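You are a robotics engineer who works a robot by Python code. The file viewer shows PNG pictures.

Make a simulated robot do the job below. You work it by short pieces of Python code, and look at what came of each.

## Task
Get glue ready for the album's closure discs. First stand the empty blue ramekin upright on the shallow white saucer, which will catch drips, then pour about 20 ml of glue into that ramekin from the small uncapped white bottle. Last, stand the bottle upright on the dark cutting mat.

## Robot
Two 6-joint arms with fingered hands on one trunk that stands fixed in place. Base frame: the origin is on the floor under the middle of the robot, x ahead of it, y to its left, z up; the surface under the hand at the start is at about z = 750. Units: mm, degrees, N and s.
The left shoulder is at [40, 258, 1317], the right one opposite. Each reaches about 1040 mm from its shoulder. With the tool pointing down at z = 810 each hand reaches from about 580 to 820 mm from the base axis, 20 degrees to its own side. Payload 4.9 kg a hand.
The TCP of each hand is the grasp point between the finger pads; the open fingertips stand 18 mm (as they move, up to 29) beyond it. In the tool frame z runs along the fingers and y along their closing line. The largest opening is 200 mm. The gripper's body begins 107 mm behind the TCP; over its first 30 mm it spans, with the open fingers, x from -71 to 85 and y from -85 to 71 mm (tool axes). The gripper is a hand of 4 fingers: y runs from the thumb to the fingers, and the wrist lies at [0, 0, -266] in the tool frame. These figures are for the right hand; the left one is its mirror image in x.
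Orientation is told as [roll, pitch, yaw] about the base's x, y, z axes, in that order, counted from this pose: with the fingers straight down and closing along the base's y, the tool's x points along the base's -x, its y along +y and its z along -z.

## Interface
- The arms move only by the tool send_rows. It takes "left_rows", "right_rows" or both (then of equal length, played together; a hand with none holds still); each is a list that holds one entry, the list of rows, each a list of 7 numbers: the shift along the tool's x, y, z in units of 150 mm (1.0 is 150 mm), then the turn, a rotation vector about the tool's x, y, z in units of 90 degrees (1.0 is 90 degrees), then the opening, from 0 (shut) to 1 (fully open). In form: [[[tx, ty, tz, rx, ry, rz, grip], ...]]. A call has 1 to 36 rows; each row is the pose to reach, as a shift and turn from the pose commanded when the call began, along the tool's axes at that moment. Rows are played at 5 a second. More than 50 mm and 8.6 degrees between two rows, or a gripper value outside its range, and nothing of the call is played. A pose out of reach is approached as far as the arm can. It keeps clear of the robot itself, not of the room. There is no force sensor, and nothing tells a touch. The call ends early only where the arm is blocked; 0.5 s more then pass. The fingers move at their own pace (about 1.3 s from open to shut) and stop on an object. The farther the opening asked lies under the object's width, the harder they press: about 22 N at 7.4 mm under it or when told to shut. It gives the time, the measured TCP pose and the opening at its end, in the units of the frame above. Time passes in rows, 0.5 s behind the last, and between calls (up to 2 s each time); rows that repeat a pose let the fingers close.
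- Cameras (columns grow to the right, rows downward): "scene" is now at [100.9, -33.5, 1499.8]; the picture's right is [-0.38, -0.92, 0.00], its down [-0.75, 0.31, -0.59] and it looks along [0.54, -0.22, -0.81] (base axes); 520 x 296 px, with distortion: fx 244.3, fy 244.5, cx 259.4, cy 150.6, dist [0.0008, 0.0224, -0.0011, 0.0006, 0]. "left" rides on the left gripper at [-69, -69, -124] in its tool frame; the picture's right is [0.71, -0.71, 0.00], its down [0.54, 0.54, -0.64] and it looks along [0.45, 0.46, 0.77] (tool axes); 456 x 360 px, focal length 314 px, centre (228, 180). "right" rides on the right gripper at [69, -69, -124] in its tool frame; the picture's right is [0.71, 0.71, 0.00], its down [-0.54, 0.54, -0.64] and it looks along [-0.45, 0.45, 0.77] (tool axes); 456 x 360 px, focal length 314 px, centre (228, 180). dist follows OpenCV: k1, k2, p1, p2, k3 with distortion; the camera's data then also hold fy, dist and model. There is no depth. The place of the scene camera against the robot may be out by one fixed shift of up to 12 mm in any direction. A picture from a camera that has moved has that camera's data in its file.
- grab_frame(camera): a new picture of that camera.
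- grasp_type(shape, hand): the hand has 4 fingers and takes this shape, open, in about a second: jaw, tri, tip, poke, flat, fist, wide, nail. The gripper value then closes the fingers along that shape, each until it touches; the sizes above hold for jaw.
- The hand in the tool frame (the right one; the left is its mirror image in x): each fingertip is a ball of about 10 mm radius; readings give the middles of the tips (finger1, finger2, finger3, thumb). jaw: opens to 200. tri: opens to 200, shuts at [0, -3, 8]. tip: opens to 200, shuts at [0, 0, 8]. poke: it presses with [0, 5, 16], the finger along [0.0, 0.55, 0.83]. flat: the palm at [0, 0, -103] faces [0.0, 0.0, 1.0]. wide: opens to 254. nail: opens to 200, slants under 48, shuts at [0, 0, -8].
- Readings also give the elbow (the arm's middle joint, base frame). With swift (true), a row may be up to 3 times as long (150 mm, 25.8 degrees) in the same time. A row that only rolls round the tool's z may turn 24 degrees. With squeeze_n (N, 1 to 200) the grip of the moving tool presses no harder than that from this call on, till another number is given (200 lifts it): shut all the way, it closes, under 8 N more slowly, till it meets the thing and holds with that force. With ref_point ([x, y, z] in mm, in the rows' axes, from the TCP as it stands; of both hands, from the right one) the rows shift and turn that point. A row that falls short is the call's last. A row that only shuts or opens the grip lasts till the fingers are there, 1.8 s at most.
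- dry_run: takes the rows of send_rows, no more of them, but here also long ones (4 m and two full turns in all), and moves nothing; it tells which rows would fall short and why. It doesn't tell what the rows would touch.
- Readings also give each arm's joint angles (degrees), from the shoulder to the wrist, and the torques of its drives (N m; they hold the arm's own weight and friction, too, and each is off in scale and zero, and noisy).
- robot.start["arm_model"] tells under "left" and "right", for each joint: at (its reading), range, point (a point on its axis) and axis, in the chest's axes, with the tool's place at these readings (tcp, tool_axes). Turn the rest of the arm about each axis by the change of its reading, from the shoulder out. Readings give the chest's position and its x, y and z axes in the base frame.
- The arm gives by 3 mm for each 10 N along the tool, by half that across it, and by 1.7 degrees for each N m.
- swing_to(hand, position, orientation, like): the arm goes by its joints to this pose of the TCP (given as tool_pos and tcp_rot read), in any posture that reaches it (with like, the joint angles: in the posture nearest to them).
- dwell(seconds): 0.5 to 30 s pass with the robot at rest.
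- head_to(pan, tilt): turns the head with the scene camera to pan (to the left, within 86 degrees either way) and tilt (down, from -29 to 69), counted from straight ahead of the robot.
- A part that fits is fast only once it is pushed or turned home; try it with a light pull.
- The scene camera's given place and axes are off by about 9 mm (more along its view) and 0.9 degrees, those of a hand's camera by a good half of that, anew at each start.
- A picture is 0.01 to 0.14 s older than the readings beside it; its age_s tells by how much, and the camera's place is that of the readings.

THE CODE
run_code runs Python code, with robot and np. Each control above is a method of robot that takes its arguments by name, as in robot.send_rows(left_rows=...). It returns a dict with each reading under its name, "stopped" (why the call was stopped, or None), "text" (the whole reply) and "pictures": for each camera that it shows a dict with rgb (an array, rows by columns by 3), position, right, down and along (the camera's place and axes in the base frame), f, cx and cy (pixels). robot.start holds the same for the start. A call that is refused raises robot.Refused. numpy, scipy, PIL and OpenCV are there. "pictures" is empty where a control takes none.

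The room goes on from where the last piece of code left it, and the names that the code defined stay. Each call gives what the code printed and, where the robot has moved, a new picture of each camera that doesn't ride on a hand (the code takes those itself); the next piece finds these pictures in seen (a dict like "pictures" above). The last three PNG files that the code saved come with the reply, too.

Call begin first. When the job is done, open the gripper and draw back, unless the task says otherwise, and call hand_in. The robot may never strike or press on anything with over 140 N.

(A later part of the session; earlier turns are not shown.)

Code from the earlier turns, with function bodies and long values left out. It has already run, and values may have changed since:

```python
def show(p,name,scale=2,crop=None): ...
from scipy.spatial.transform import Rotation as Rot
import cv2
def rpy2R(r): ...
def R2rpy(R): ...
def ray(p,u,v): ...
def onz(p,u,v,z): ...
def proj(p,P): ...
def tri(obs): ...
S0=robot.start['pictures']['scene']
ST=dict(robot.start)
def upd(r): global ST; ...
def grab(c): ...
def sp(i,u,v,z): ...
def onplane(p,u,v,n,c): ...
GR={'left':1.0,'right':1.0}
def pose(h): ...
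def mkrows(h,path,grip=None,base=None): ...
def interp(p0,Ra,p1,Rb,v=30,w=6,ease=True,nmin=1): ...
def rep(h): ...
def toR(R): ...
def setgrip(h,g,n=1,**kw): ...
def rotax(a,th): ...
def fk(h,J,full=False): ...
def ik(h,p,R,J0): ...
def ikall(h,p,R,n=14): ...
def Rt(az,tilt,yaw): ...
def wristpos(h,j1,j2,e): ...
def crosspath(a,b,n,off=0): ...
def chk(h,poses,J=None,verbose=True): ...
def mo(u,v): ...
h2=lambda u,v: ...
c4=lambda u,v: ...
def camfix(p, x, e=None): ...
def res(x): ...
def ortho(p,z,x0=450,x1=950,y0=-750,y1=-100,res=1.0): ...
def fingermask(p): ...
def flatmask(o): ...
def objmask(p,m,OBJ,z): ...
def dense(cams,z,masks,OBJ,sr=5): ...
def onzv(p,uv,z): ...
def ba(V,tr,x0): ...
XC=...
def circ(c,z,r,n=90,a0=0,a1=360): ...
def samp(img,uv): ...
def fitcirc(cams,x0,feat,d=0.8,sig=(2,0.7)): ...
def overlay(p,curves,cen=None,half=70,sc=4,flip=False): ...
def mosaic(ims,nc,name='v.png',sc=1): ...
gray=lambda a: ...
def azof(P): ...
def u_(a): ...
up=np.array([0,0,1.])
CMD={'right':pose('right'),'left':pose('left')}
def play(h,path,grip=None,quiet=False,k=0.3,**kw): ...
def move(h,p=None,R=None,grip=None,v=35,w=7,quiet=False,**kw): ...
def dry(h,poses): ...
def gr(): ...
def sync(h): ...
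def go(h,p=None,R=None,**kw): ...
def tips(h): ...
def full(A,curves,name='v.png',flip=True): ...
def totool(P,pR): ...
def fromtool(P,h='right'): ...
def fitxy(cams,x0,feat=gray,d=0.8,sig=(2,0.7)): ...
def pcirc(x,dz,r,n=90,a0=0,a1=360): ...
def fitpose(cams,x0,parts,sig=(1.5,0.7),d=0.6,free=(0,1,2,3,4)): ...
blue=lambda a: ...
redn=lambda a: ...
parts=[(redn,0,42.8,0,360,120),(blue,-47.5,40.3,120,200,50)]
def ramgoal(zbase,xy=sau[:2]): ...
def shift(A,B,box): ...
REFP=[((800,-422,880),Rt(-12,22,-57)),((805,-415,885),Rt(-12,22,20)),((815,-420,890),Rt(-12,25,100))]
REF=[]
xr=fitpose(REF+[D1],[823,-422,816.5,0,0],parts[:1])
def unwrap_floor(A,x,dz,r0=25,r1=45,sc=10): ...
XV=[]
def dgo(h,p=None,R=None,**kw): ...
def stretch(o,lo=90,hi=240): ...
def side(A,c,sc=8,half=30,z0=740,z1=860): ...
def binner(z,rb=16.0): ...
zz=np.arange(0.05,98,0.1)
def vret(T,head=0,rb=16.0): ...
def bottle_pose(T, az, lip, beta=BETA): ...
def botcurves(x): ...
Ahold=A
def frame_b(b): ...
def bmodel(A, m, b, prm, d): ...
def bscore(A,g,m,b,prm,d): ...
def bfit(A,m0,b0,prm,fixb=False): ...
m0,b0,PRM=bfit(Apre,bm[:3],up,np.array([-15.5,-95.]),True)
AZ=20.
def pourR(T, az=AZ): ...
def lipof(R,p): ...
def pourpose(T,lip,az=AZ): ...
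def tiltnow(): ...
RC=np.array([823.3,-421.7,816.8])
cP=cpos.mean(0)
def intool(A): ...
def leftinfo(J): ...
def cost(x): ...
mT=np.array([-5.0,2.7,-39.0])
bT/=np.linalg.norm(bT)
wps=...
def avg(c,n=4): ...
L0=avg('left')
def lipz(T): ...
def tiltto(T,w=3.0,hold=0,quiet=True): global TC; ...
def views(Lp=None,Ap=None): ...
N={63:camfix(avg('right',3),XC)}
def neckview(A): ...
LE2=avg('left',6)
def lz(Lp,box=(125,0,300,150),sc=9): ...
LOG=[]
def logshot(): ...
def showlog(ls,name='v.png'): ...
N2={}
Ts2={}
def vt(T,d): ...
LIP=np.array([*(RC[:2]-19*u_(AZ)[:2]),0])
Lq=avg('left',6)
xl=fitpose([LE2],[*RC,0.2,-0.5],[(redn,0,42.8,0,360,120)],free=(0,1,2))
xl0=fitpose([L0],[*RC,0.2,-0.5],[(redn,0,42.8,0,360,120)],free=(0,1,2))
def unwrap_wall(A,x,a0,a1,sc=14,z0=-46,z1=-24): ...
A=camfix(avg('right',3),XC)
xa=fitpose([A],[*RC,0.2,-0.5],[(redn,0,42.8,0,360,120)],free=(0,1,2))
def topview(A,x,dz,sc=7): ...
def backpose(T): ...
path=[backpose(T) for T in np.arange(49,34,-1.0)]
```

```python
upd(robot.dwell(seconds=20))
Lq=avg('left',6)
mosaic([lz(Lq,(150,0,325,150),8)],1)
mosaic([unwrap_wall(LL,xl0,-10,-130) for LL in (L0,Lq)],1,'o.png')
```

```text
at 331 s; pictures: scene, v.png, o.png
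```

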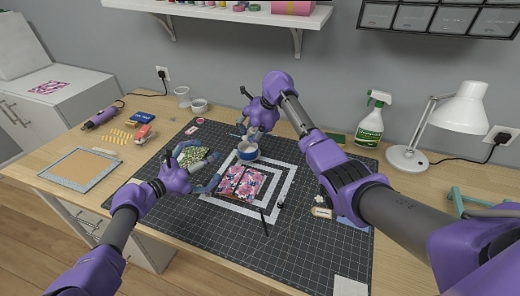

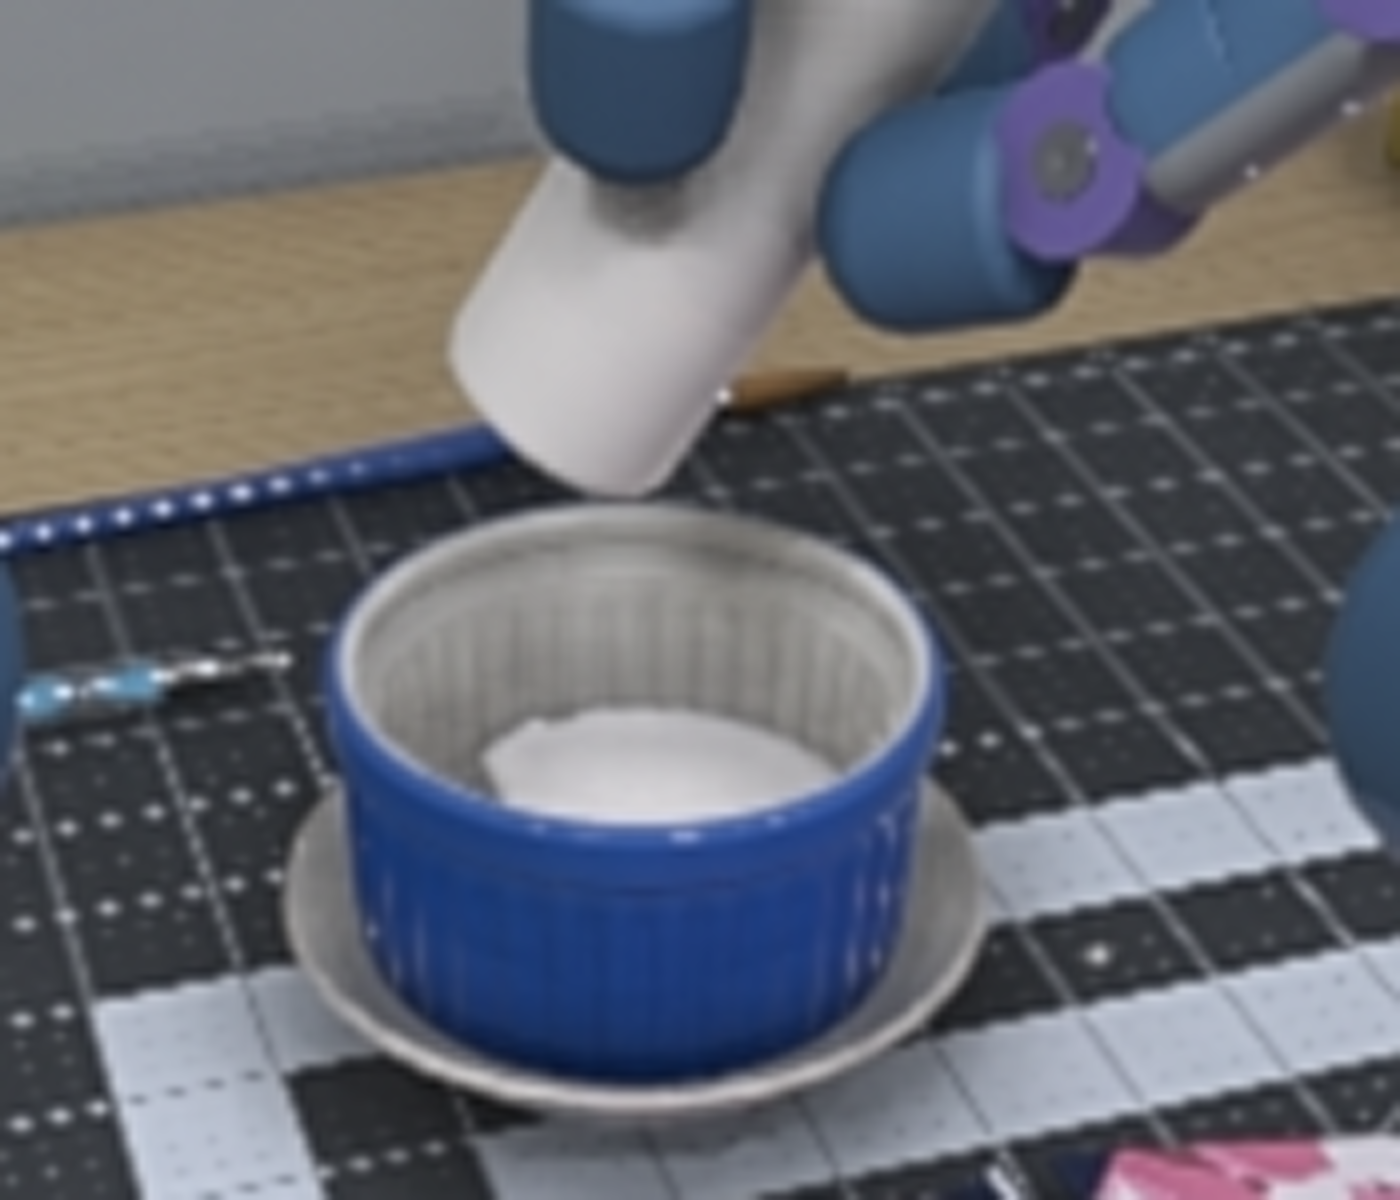

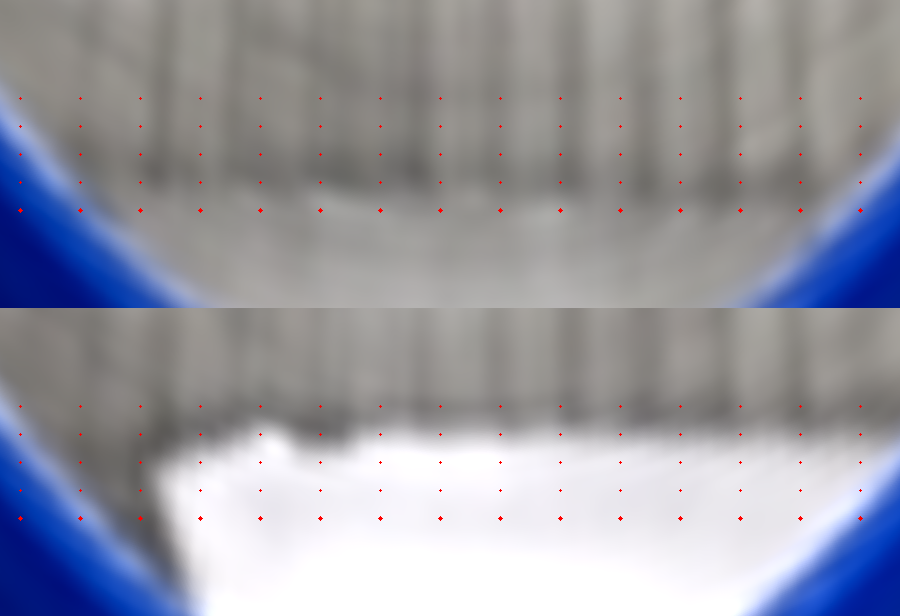

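```python
def uprightR(yaw):
    Rb0=Rt(0,0,yaw);b=Rb0@bT;ax=np.cross(b,up);return rotax(ax,np.arcsin(np.linalg.norm(ax)))@Rb0
Ru=uprightR(-68)
SPOT=np.array([722,-560.])
baseTool=mT-97*bT
def placepose(zb): return np.array([*SPOT,zb])-Ru@baseTool
seq=[((775,-455,915),Rt(5,18,-165)),((745,-505,905),Rt(-15,12,-115)),(placepose(820),Ru),(placepose(753),Ru)]
chk('right',seq)
for p,R in seq[:3]: dgo('right',p,R,v=18,w=5)
A=camfix(avg('right',3),XC);m,b,_=bfit(intool(A),mT,bT,PRM);print(m,np.round(b,3).tolist(),'tilt',tiltnow(), 'base shift',shift(Ahold,A,(205,78,260,105)))
Lq=avg('left',3)
mosaic([cv2.resize(A['rgb'].astype(np.uint8)[::-1,::-1],None,fx=2,fy=2,interpolation=cv2.INTER_CUBIC),cv2.resize(Lq['rgb'].astype(np.uint8),None,fx=2,fy=2,interpolation=cv2.INTER_CUBIC)],2)
```

```text
J [  44.7   19.9    0.    60.1   53.5 -107.5   99.7] err 0.0 elbow [ 310. -385. 1089.] wrist [ 693. -462. 1168.]
  J [  45.5   22.2    0.    57.2   52.3 -112.9   49.8] err 0.0 elbow [ 309. -399. 1097.] wrist [ 692. -491. 1165.]
  J [  47.5   25.2    0.    48.7   50.6 -110.4   -3. ] err 0.0 elbow [ 311. -417. 1112.] wrist [ 690. -540. 1141.]
  J [ 47.7  23.6   0.   39.1  43.5 -97.6 -10.2] err 0.0 elbow [ 315. -408. 1109.] wrist [ 690. -540. 1074.]
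right t 334.4 pos [773.8, -456.3, 913.2] rot [3.1, 17.5, -164.8] w 28.7 J [44.6, 19.9, 0.0, 59.9, 53.3, -107.4, 100.0] elbow [309.8, -384.0, 1090.1] stop None
   resid [-1.2 -1.3 -1.8] [ 0.1  0.2 -0.3]
right t 337.9 pos [745.2, -504.2, 906.5] rot [11.7, 1.8, -115.0] w 28.7 J [45.6, 22.1, 0.0, 57.1, 52.1, -113.1, 50.1] elbow [309.8, -398.9, 1098.5] stop None
   resid [0.2 0.8 1.5] [-0.2  0.2 -0.2]
right t 341.2 pos [722.5, -560.4, 878.0] rot [4.9, -6.7, -68.4] w 28.7 J [47.5, 25.1, 0.0, 48.6, 50.2, -110.1, -2.9] elbow [311.2, -418.4, 1112.4] stop None
   resid [ 0.  -1.1  0.4] [-0.1  0.1 -0.1]
[ -3.7   1.2 -39.7] [-0.091, 0.062, -0.994] tilt 0.1568318346418469 base shift None
at 341 s; pictures: scene, v.png
```

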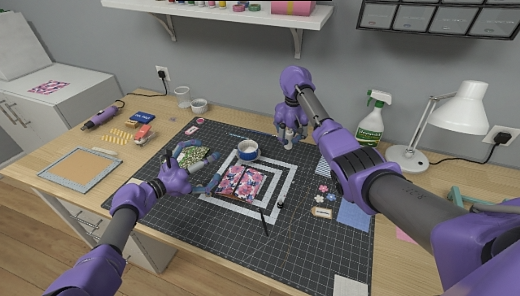

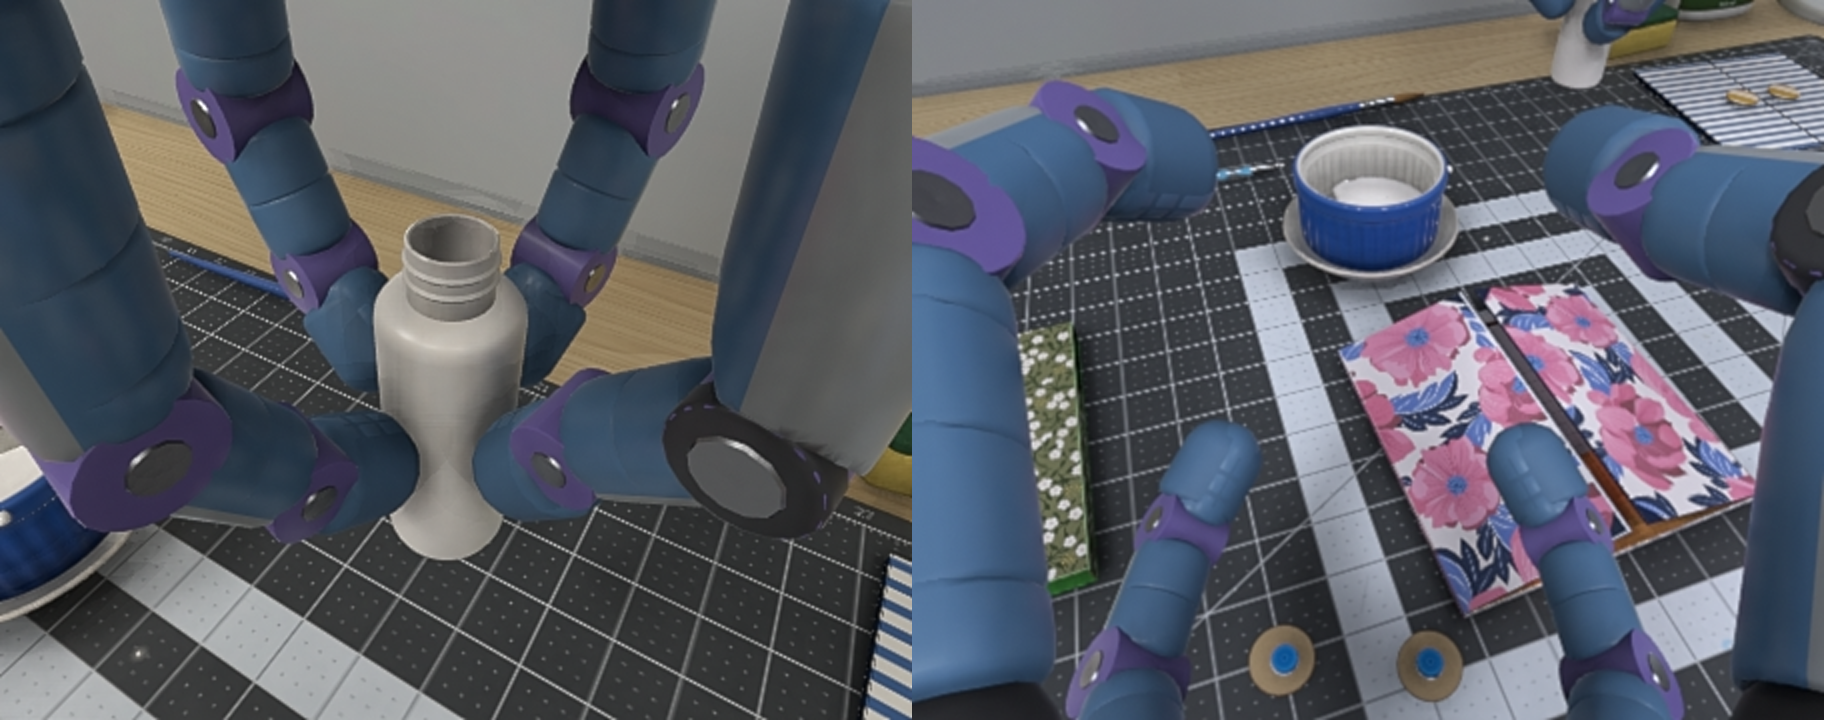

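```python
bT=np.array([-0.094,0.064,-0.9935]);bT/=np.linalg.norm(bT);mT=np.array([-3.8,1.3,-39.6])
Ru=uprightR(-68);baseTool=mT-96.5*bT
dgo('right',placepose(765),Ru,v=10)
prev=gr()
for zb in (757,755,753.5,752,750.5):
    go('right',placepose(zb),Ru,v=3,quiet=True,k=0)
    A=gr()
    print(zb,np.round(fromtool(baseTool),1),ST['right_joint torques'],'mouth',shift(prev,A,(205,195,255,250)),'bg',shift(prev,A,(120,10,330,60)));prev=A
full(A,[])
```

```text
right t 343.6 pos [721.6, -559.5, 820.4] rot [3.9, -5.3, -68.0] w 28.7 J [49.9, 23.7, 0.0, 36.9, 44.2, -99.6, -10.2] elbow [323.9, -408.6, 1122.9] stop None
   resid [-1.5 -0.  -1.3] [ 0.2 -0.2  0.2]
757 [ 722.2 -559.9  756.6] [28.69, 9.65, -0.68, 8.66, -0.54, 0.26, 0.28] mouth [-0.35, -0.08] bg [-1.55, 4.65]
755 [ 723.6 -558.6  755. ] [28.8, 9.53, -0.69, 8.85, -0.46, 0.23, 0.24] mouth [-0.24, 0.08] bg [-0.35, 1.29]
753.5 [ 723.9 -558.6  754.8] [27.93, 9.3, -0.64, 8.16, -0.5, 0.33, 0.22] mouth [0.44, 0.06] bg [-0.34, -0.37]
752 [ 723.5 -558.3  754.5] [26.07, 8.68, -0.61, 6.77, -0.48, 0.08, 0.24] mouth [0.04, 0.0] bg [-0.14, 1.4]
750.5 [ 722.2 -559.4  753.1] [24.96, 8.34, -0.72, 6.67, -0.4, 0.41, 0.24] mouth [-0.22, 0.51] bg [-0.1, -1.01]
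at 346 s; pictures: scene, v.png
```

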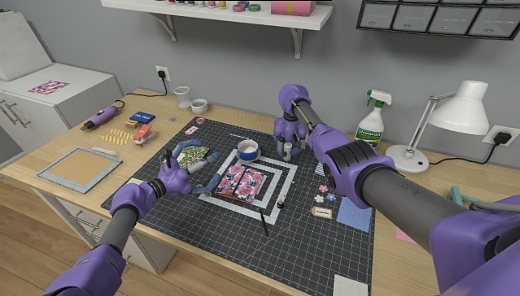

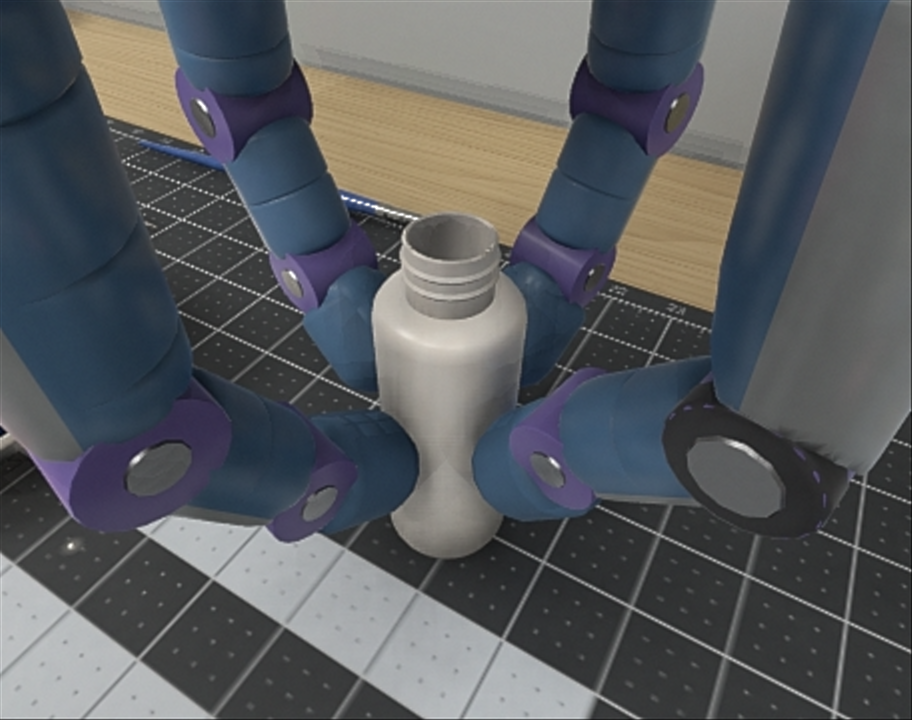

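```python
go('right',placepose(753.3),Ru,v=3,quiet=True,k=0)
upd(robot.send_rows(right_rows=[[[0,0,0,0,0,0,float(g)] for g in (0.12,0.15,0.18,0.21,0.25,0.3,0.35,0.4,0.4,0.4)]]));GR['right']=0.4
rep('right')
A=gr();m,b,_=bfit(A,np.array([*SPOT,849.]),up,PRM);print(m,np.degrees(b[:2]))
full(A,[])
```

```text
right t 350.4 pos [723.0, -559.5, 809.8] rot [4.0, -5.3, -67.9] w 79.3 J [50.9, 23.3, 0.0, 33.8, 42.4, -96.7, -12.0] elbow [327.8, -404.6, 1125.7] stop None
[ 723.2 -559.6  849.6] [-0.4  0.4]
at 350 s; pictures: scene, v.png
```

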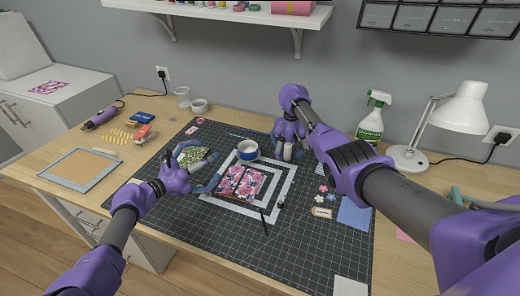

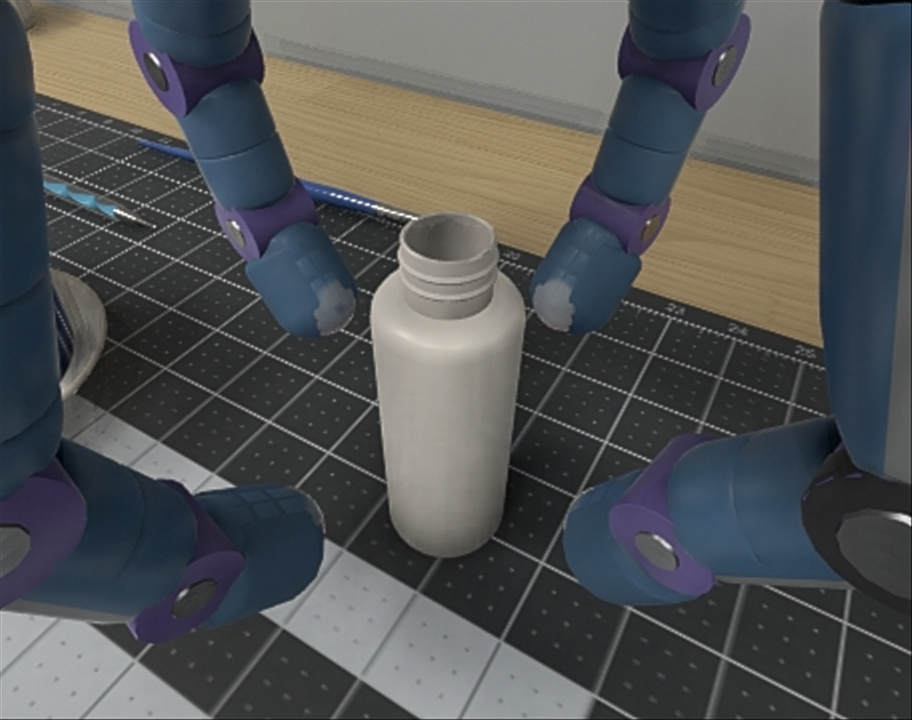

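```python
dgo('right',CMD['right'][0]+85*up,Ru,v=15)
# left hand back along its way
back=wps[::-1][1:]+[(np.array([736.2,259,893.]),rpy2R([0,0,0]))]
print(chk('left',back,verbose=False))
path=[];p0,Ra=CMD['left']
for P,R in back: path+=interp(p0,Ra,P,R,25,5,False);p0,Ra=P,R
play('left',path)
setgrip('left',1.0)
dgo('right',(760,-490,915),Rt(-15,18,-60),grip=1.0)
FIN=[]
for p,R in REFP:
    dgo('right',np.array(p)+[0,0,5],R,quiet=True);FIN.append(camfix(avg('right',3),XC))
XF=[fitpose([A],xr,parts[:1],free=(0,1,2)) for A in FIN];print(XF,fitpose(FIN,xr,parts[:1]))
mosaic([overlay(A,[],cen=RC-20*up,half=100,sc=3,flip=True) for A in FIN],3)
mosaic([unwrap_wall(REF[0],XV[3][1],50,-75),unwrap_wall(dict(FIN[0],rgb=FIN[0]['rgb']*0.85),XF[0],50,-75),unwrap_wall(REF[1],XV[2][1],135,10),unwrap_wall(dict(FIN[1],rgb=FIN[1]['rgb']*0.85),XF[1],135,10)],2,'o.png')
mosaic([topview(FIN[2],XF[2],-36)],1,'t.png')
```

```text
right t 352.6 pos [722.0, -559.4, 896.7] rot [4.0, -5.3, -67.9] w 79.3 J [49.7, 25.3, 0.0, 47.6, 52.3, -114.2, -1.8] elbow [321.0, -418.5, 1122.2] stop None
   resid [-1.1  0.1  1.7] [ 0.2 -0.3  0.3]
(np.float64(4.311234101249779e-13), array([  48.9,    0.1,    0. ,   55.1,   47.7, -130.9,  137.6]))
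left t 357.7 pos [737.3, 257.8, 894.3] rot [0.2, 0.2, 0.1] w 110.1 J [49.4, -0.2, 0.0, 54.1, 46.9, -130.4, 137.4] elbow [346.3, 255.4, 1098.3] stop None
   resid [ 1.1 -1.2  1.3] [0.2 0.2 0.1]
right t 360.5 pos [760.0, -490.4, 915.4] rot [12.7, -12.5, -61.4] w 199.4 J [42.6, 21.3, 0.0, 62.8, 49.3, -108.2, -5.5] elbow [301.7, -394.2, 1080.4] stop None
   resid [ 0.  -0.4  0.4] [-0.   0.3 -0. ]
[array([ 822.2, -421.1,  817.9,    0.2,   -0.5]), array([ 823.8, -421.5,  816.9,    0.2,   -0.5]), array([ 823. , -421.4,  816.1,    0.2,   -0.5])] [ 823.2 -421.5  816.9    0.    -1. ]
at 369 s; pictures: scene, v.png, o.png, t.png
```

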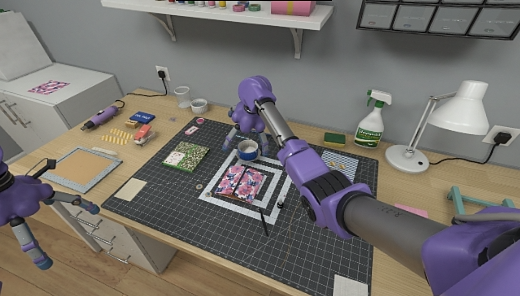

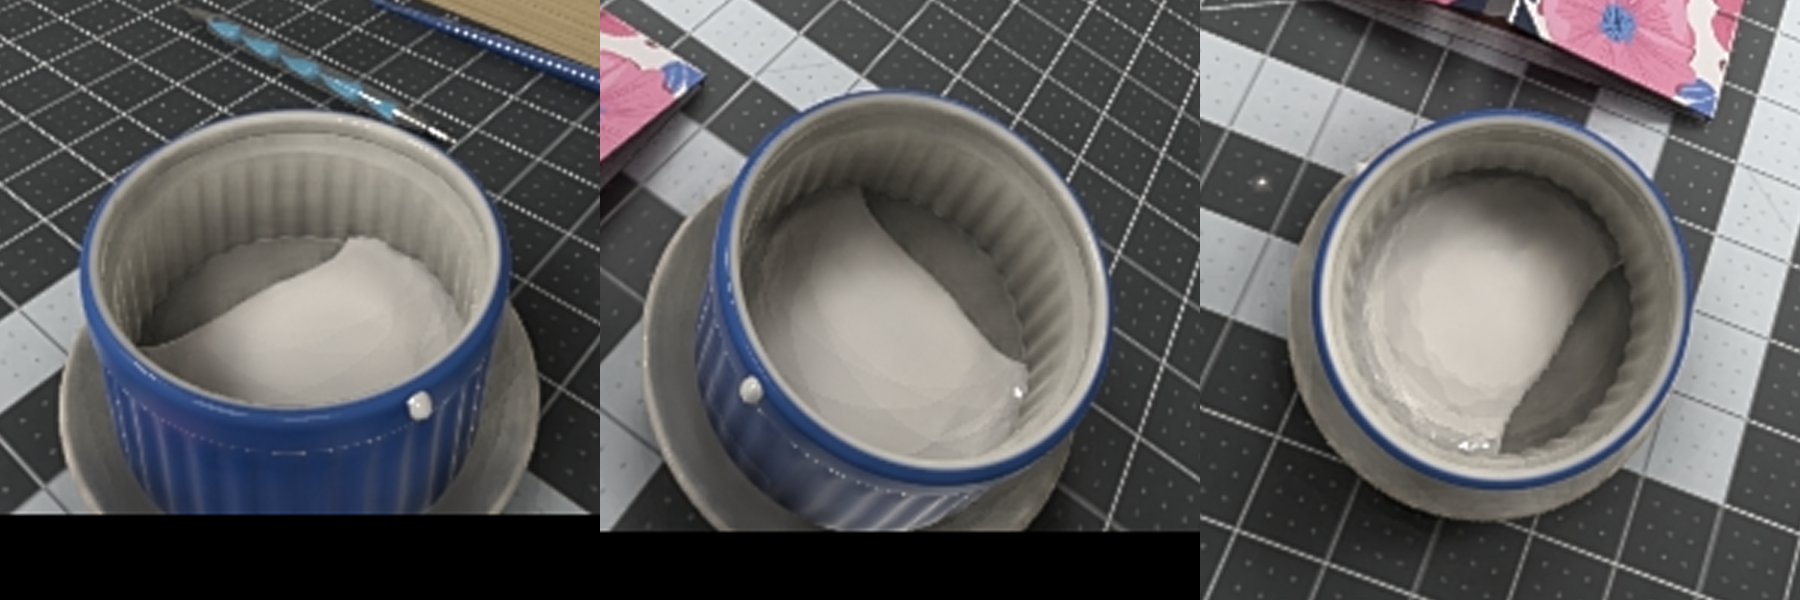

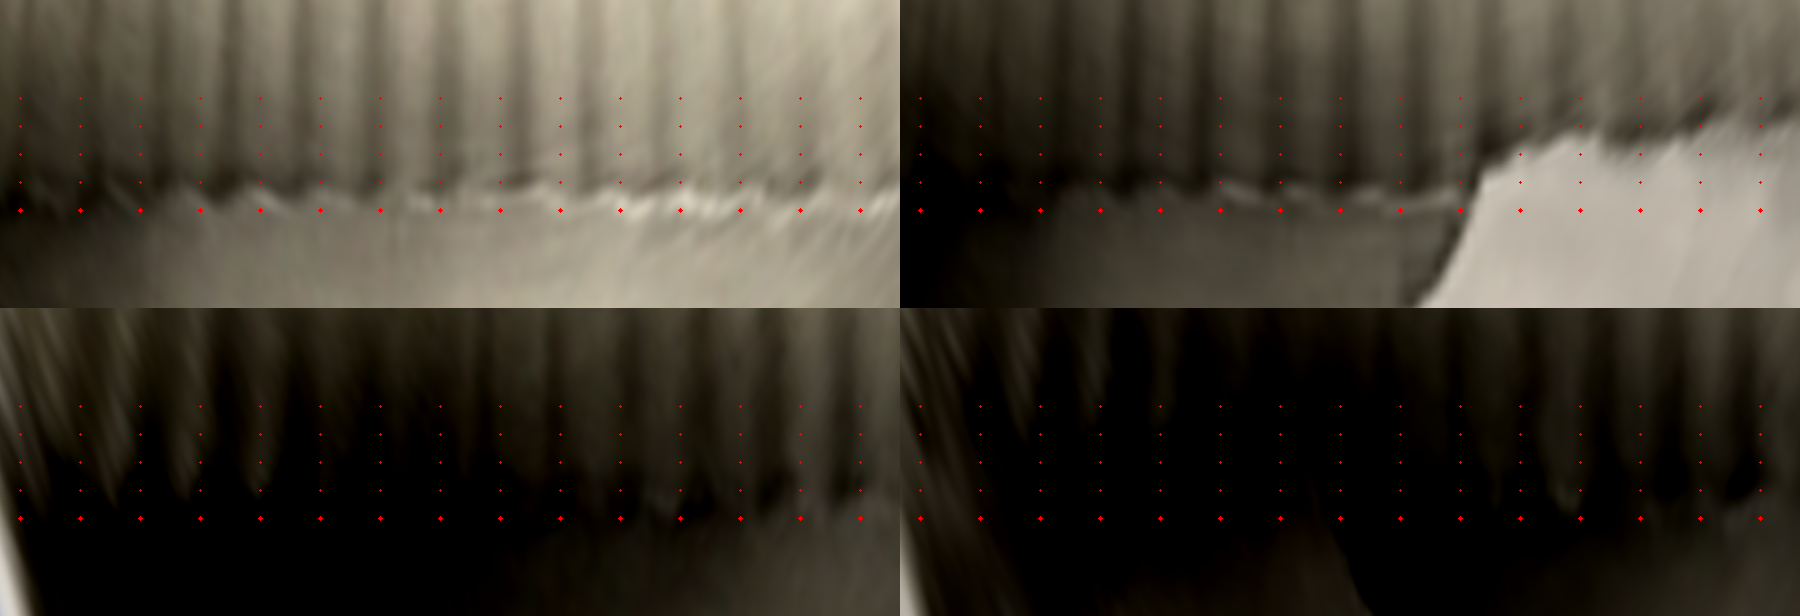

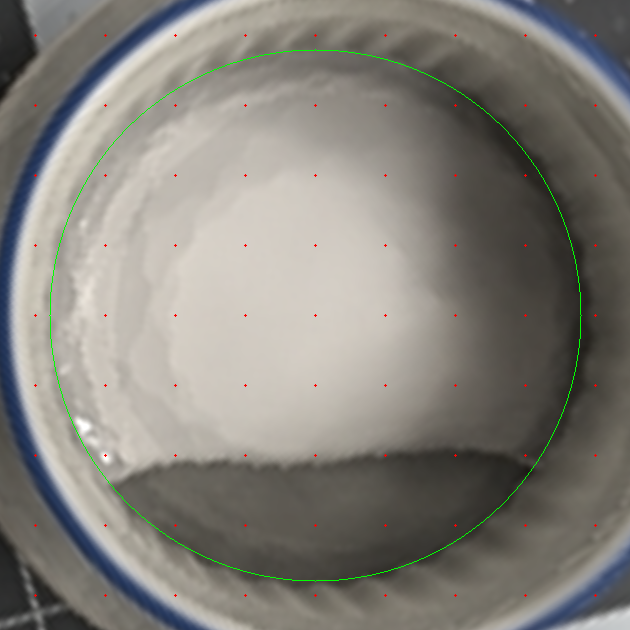

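```python
def norm(A,x):
    q=dict(A);g=np.asarray(A['rgb'],float);return q
def uw(A,x,a0,a1,lo,hi):
    q=dict(A);q['rgb']=50+(np.asarray(A['rgb'],float)-lo)*140/(hi-lo);return unwrap_wall(q,x,a0,a1)
mosaic([uw(REF[1],XV[2][1],165,40,35,140),uw(FIN[1],XF[1],165,40,35,140),uw(REF[2],XV[1][1],260,130,20,150),uw(FIN[2],XF[2],260,130,20,150),uw(REF[0],XV[3][1],0,-100,80,200),uw(FIN[0],XF[0],0,-100,80,200)],2,'o.png')
# free edge of the pool as seen from three sides, laid on trial heights
mosaic([topview(A,x,dz,5) for dz in (-39,-36) for A,x in zip(FIN,XF)],3)
```

```text
at 369 s; pictures: o.png, v.png
```

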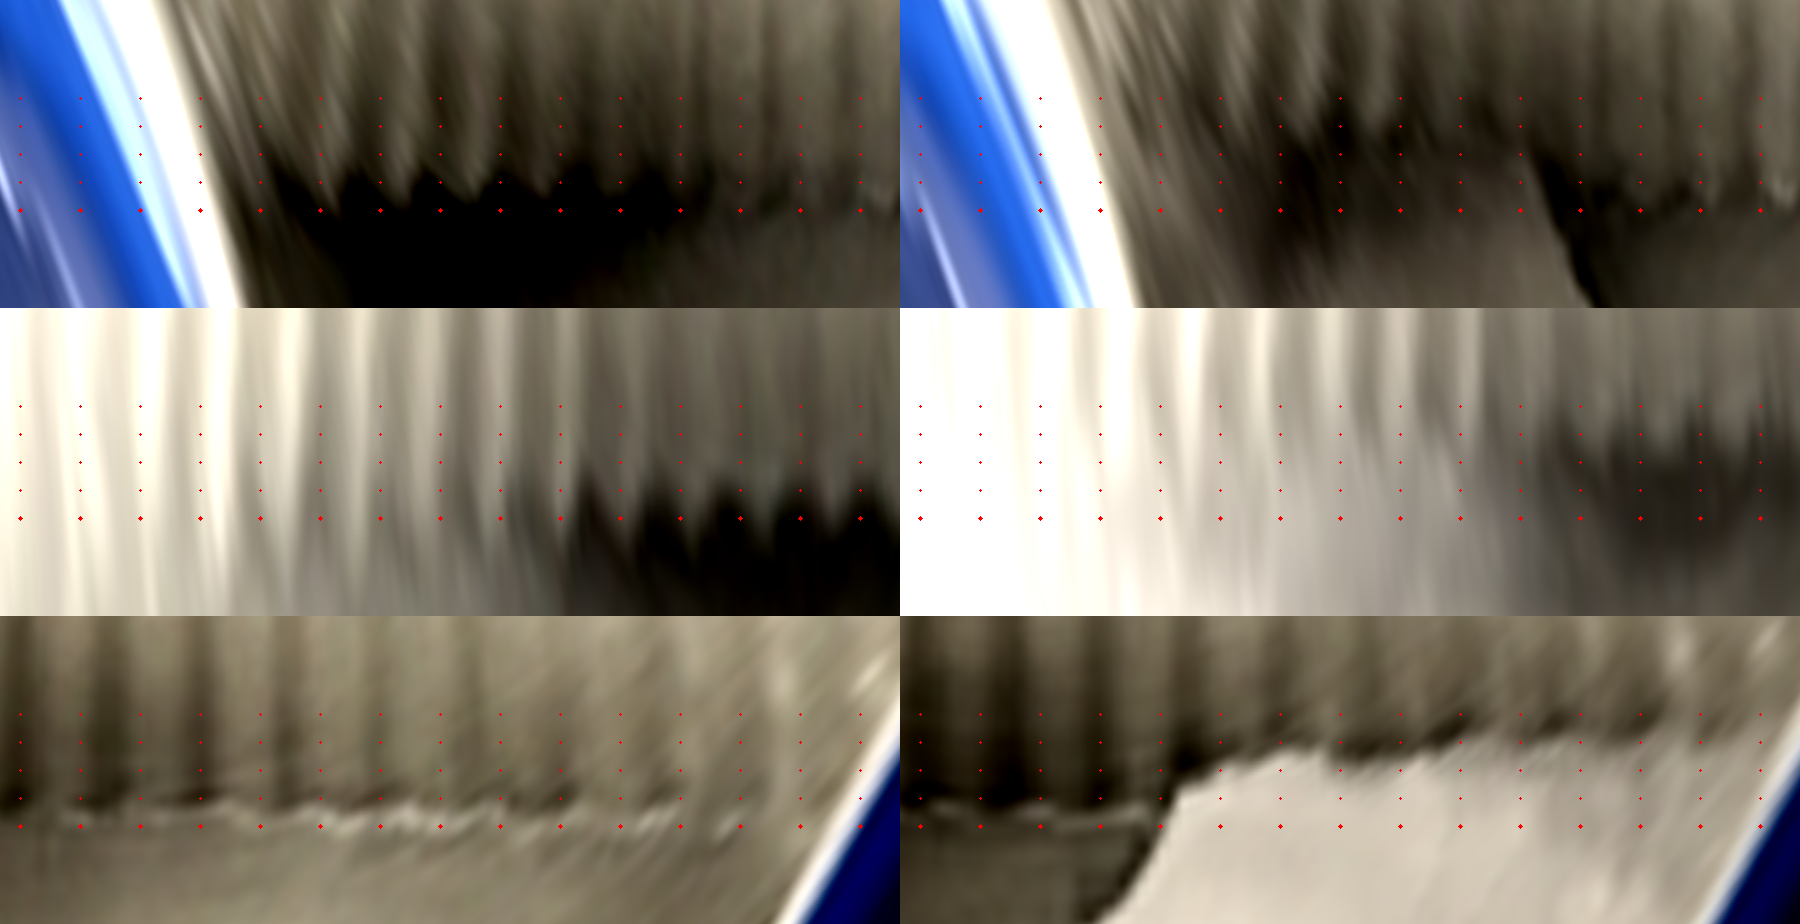

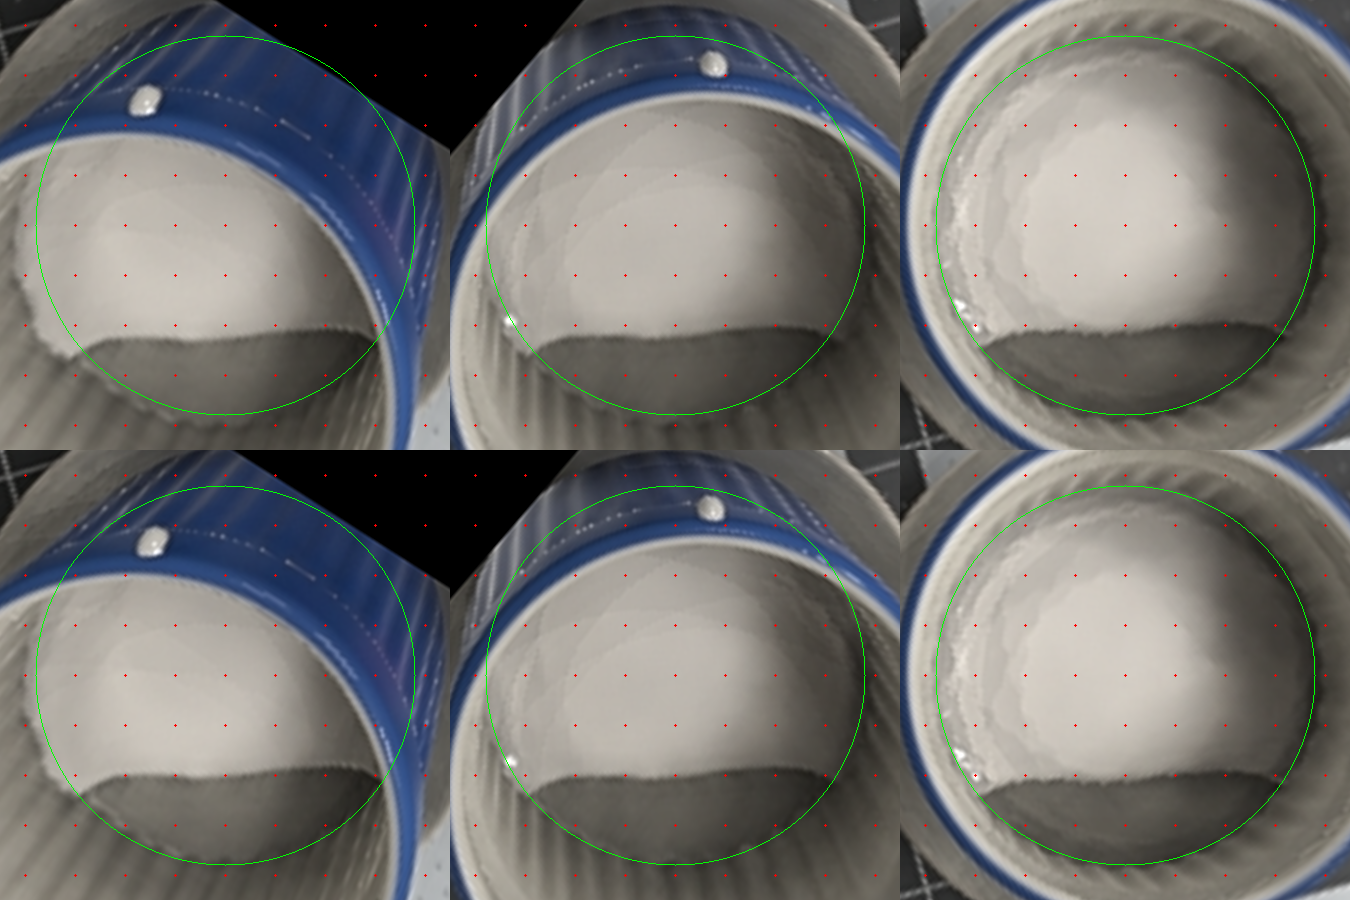

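```python
bm2=np.array([722.7,-559.7,849.3])
Rv=Rt(-24,21,86);cdir=Rv@cP;cd=np.array([cdir[0],cdir[1],0]);print(cdir)
dgo('right',(770,-480,925),Rt(-18,22,90),quiet=True)
BW=[]
for ang in (8,14,18,22,27):
    hgt=905+cdir[2]-bm2[2]
    cam=bm2+hgt*up+hgt*np.tan(np.radians(ang))*u_(-50)
    try: dgo('right',cam-cdir,Rv,quiet=True,v=20)
    except Exception as e: print(ang,str(e)[:200]);break
    BW.append(camfix(avg('right',4),XC));d=bm2-BW[-1]['position'];print(ang,np.degrees(np.arctan2(np.hypot(d[0],d[1]),-d[2])),CMD['right'][0])
mosaic([stretch(overlay(A,[],cen=bm2,half=24,sc=11,flip=True),40,220) for A in BW],3)
```

```text
[ 18.8 -49.6 140.5]
8 7.40471399461383 [ 721.5 -530.6  905.3]
14 14.301682512005769 [ 735.5 -548.   905.2]
18 18.353472595544662 [ 745.4 -559.   905.2]
22 21.682287417513333 [ 754.6 -570.7  904.8]
27 26.61848206646499 [ 767.9 -586.9  904.6]
at 375 s; pictures: scene, v.png
```

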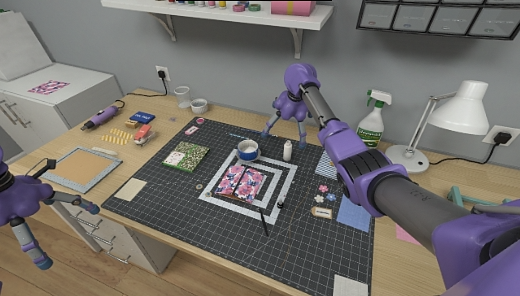

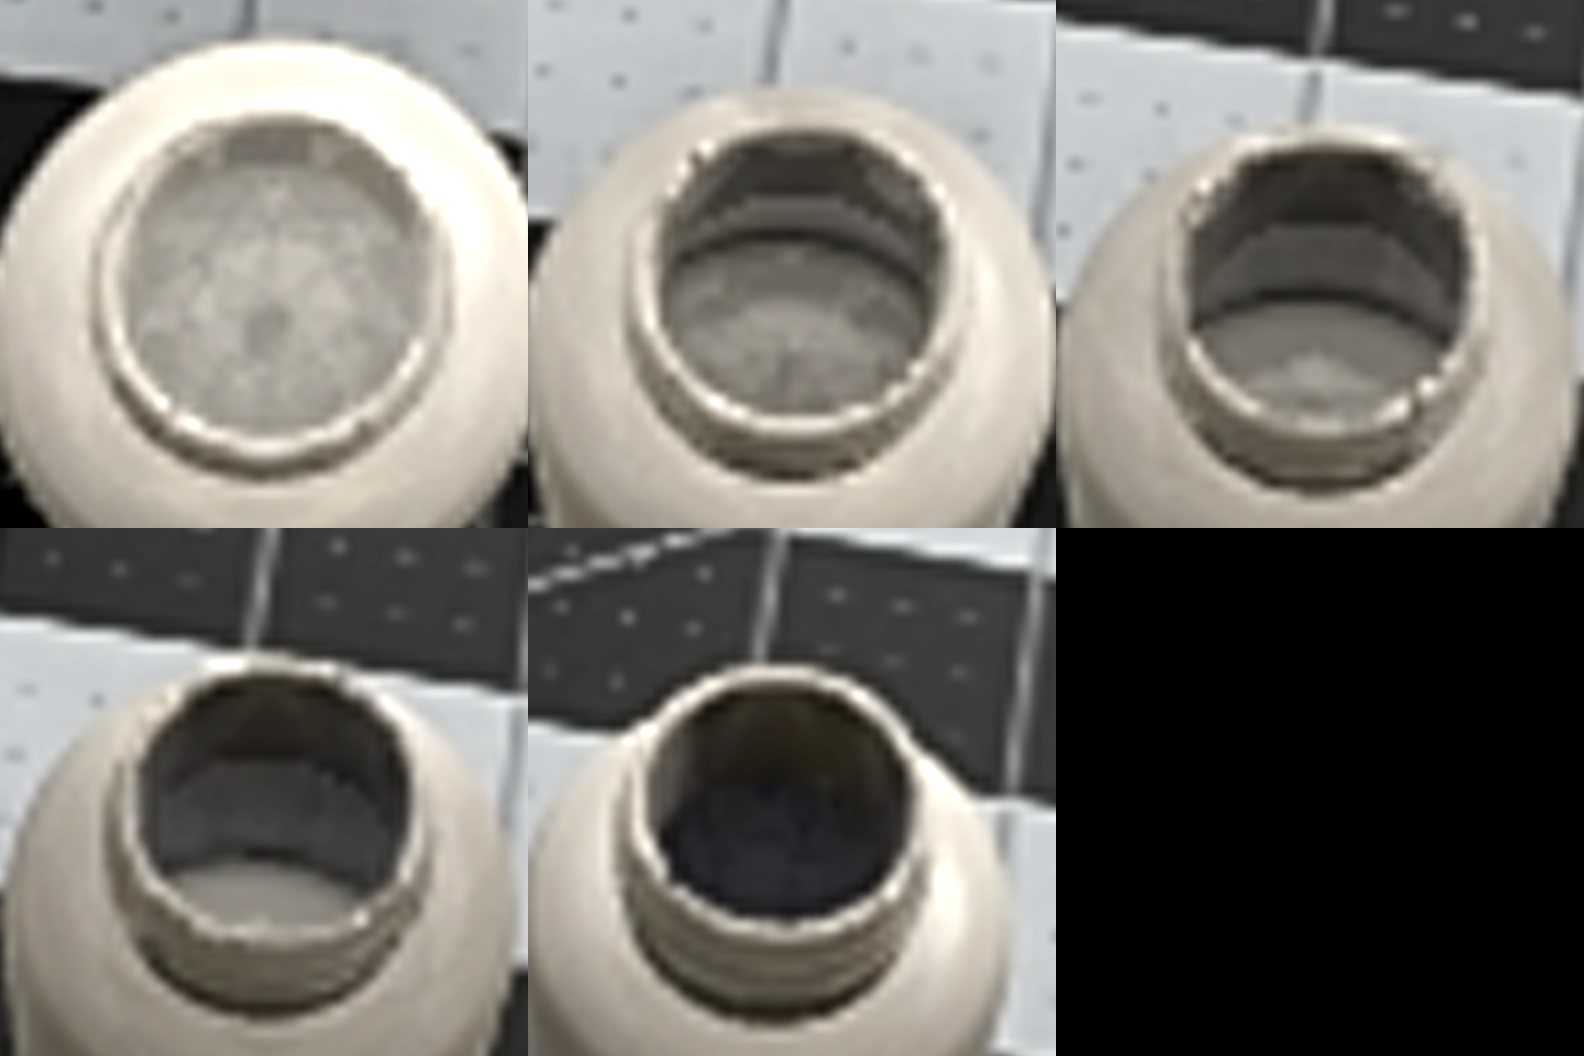

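```python
rows_=[]
for A,(xc,yt,yb,yj) in zip(BW[1:4],[(797-528,130,420,243),(1326-1056,150,422,303),(272,675-528,930-528,862-528)]):
    cu=proj(A,bm2)[0]
    f=lambda x,y:((527-x)/11-24+cu[0],(527-y)/11-24+cu[1])
    Pt=onz(A,*f(xc,yt),bm2[2]);Pb=onz(A,*f(xc,yb),bm2[2]);c=(Pt+Pb)/2;e=(Pt-Pb)/np.linalg.norm(Pt-Pb)
    o,d=ray(A,*f(xc,yj));P=onz(A,*f(xc,yj),bm2[2]);s=(d@e)/-d[2]
    rows_.append(((P-c)@e,s));print('mouth dia',np.linalg.norm(Pt-Pb).round(1),rows_[-1],'depth if r=15.8:',((15.8-(P-c)@e)/s).round(1))
rr=np.array(rows_);sol=np.linalg.lstsq(np.c_[np.ones(3),-rr[:,1]],rr[:,0],rcond=None)[0];print('r,depth',sol)
for dep in (54,56,58,60): print(dep,round(float(np.sum(np.pi*binner(zz,15.8)**2*(zz<96.5-dep))*0.1/1000),1))
dgo('right',(700,-500,950),Rt(-20,20,10),quiet=True)
dgo('right',(590,-430,990),Rt(-15,22,-50))
A=gr();show({'rgb':A['rgb'][::-1,::-1]},'o.png',2.5)
upd(robot.head_to(pan=-22.5,tilt=54.1))
Sf=avg('scene',3)
mosaic([np.asarray(S0['rgb']),Sf['rgb'].astype(np.uint8)],1,sc=2.6)
```

```text
mouth dia 17.0 (np.float64(1.7555747900269802), np.float64(0.25982077828852074)) depth if r=15.8: 54.1
mouth dia 16.8 (np.float64(-1.171407982491947), np.float64(0.3184521331584992)) depth if r=15.8: 53.3
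mouth dia 16.5 (np.float64(-3.9423833883573334), np.float64(0.37310508203291104)) depth if r=15.8: 52.9
r,depth [14.8 50.3]
54 31.9
56 30.3
58 28.7
60 27.2
right t 382.0 pos [591.7, -429.1, 988.6] rot [12.9, -18.3, -52.2] w 199.4 J [16.4, 34.8, 0.0, 112.5, 78.0, -132.0, 18.7] elbow [157.7, -470.2, 1035.3] stop None
   resid [ 1.7  0.9 -1.4] [-0.4 -0.2 -0.2]
at 383 s; pictures: scene, o.png, v.png
```

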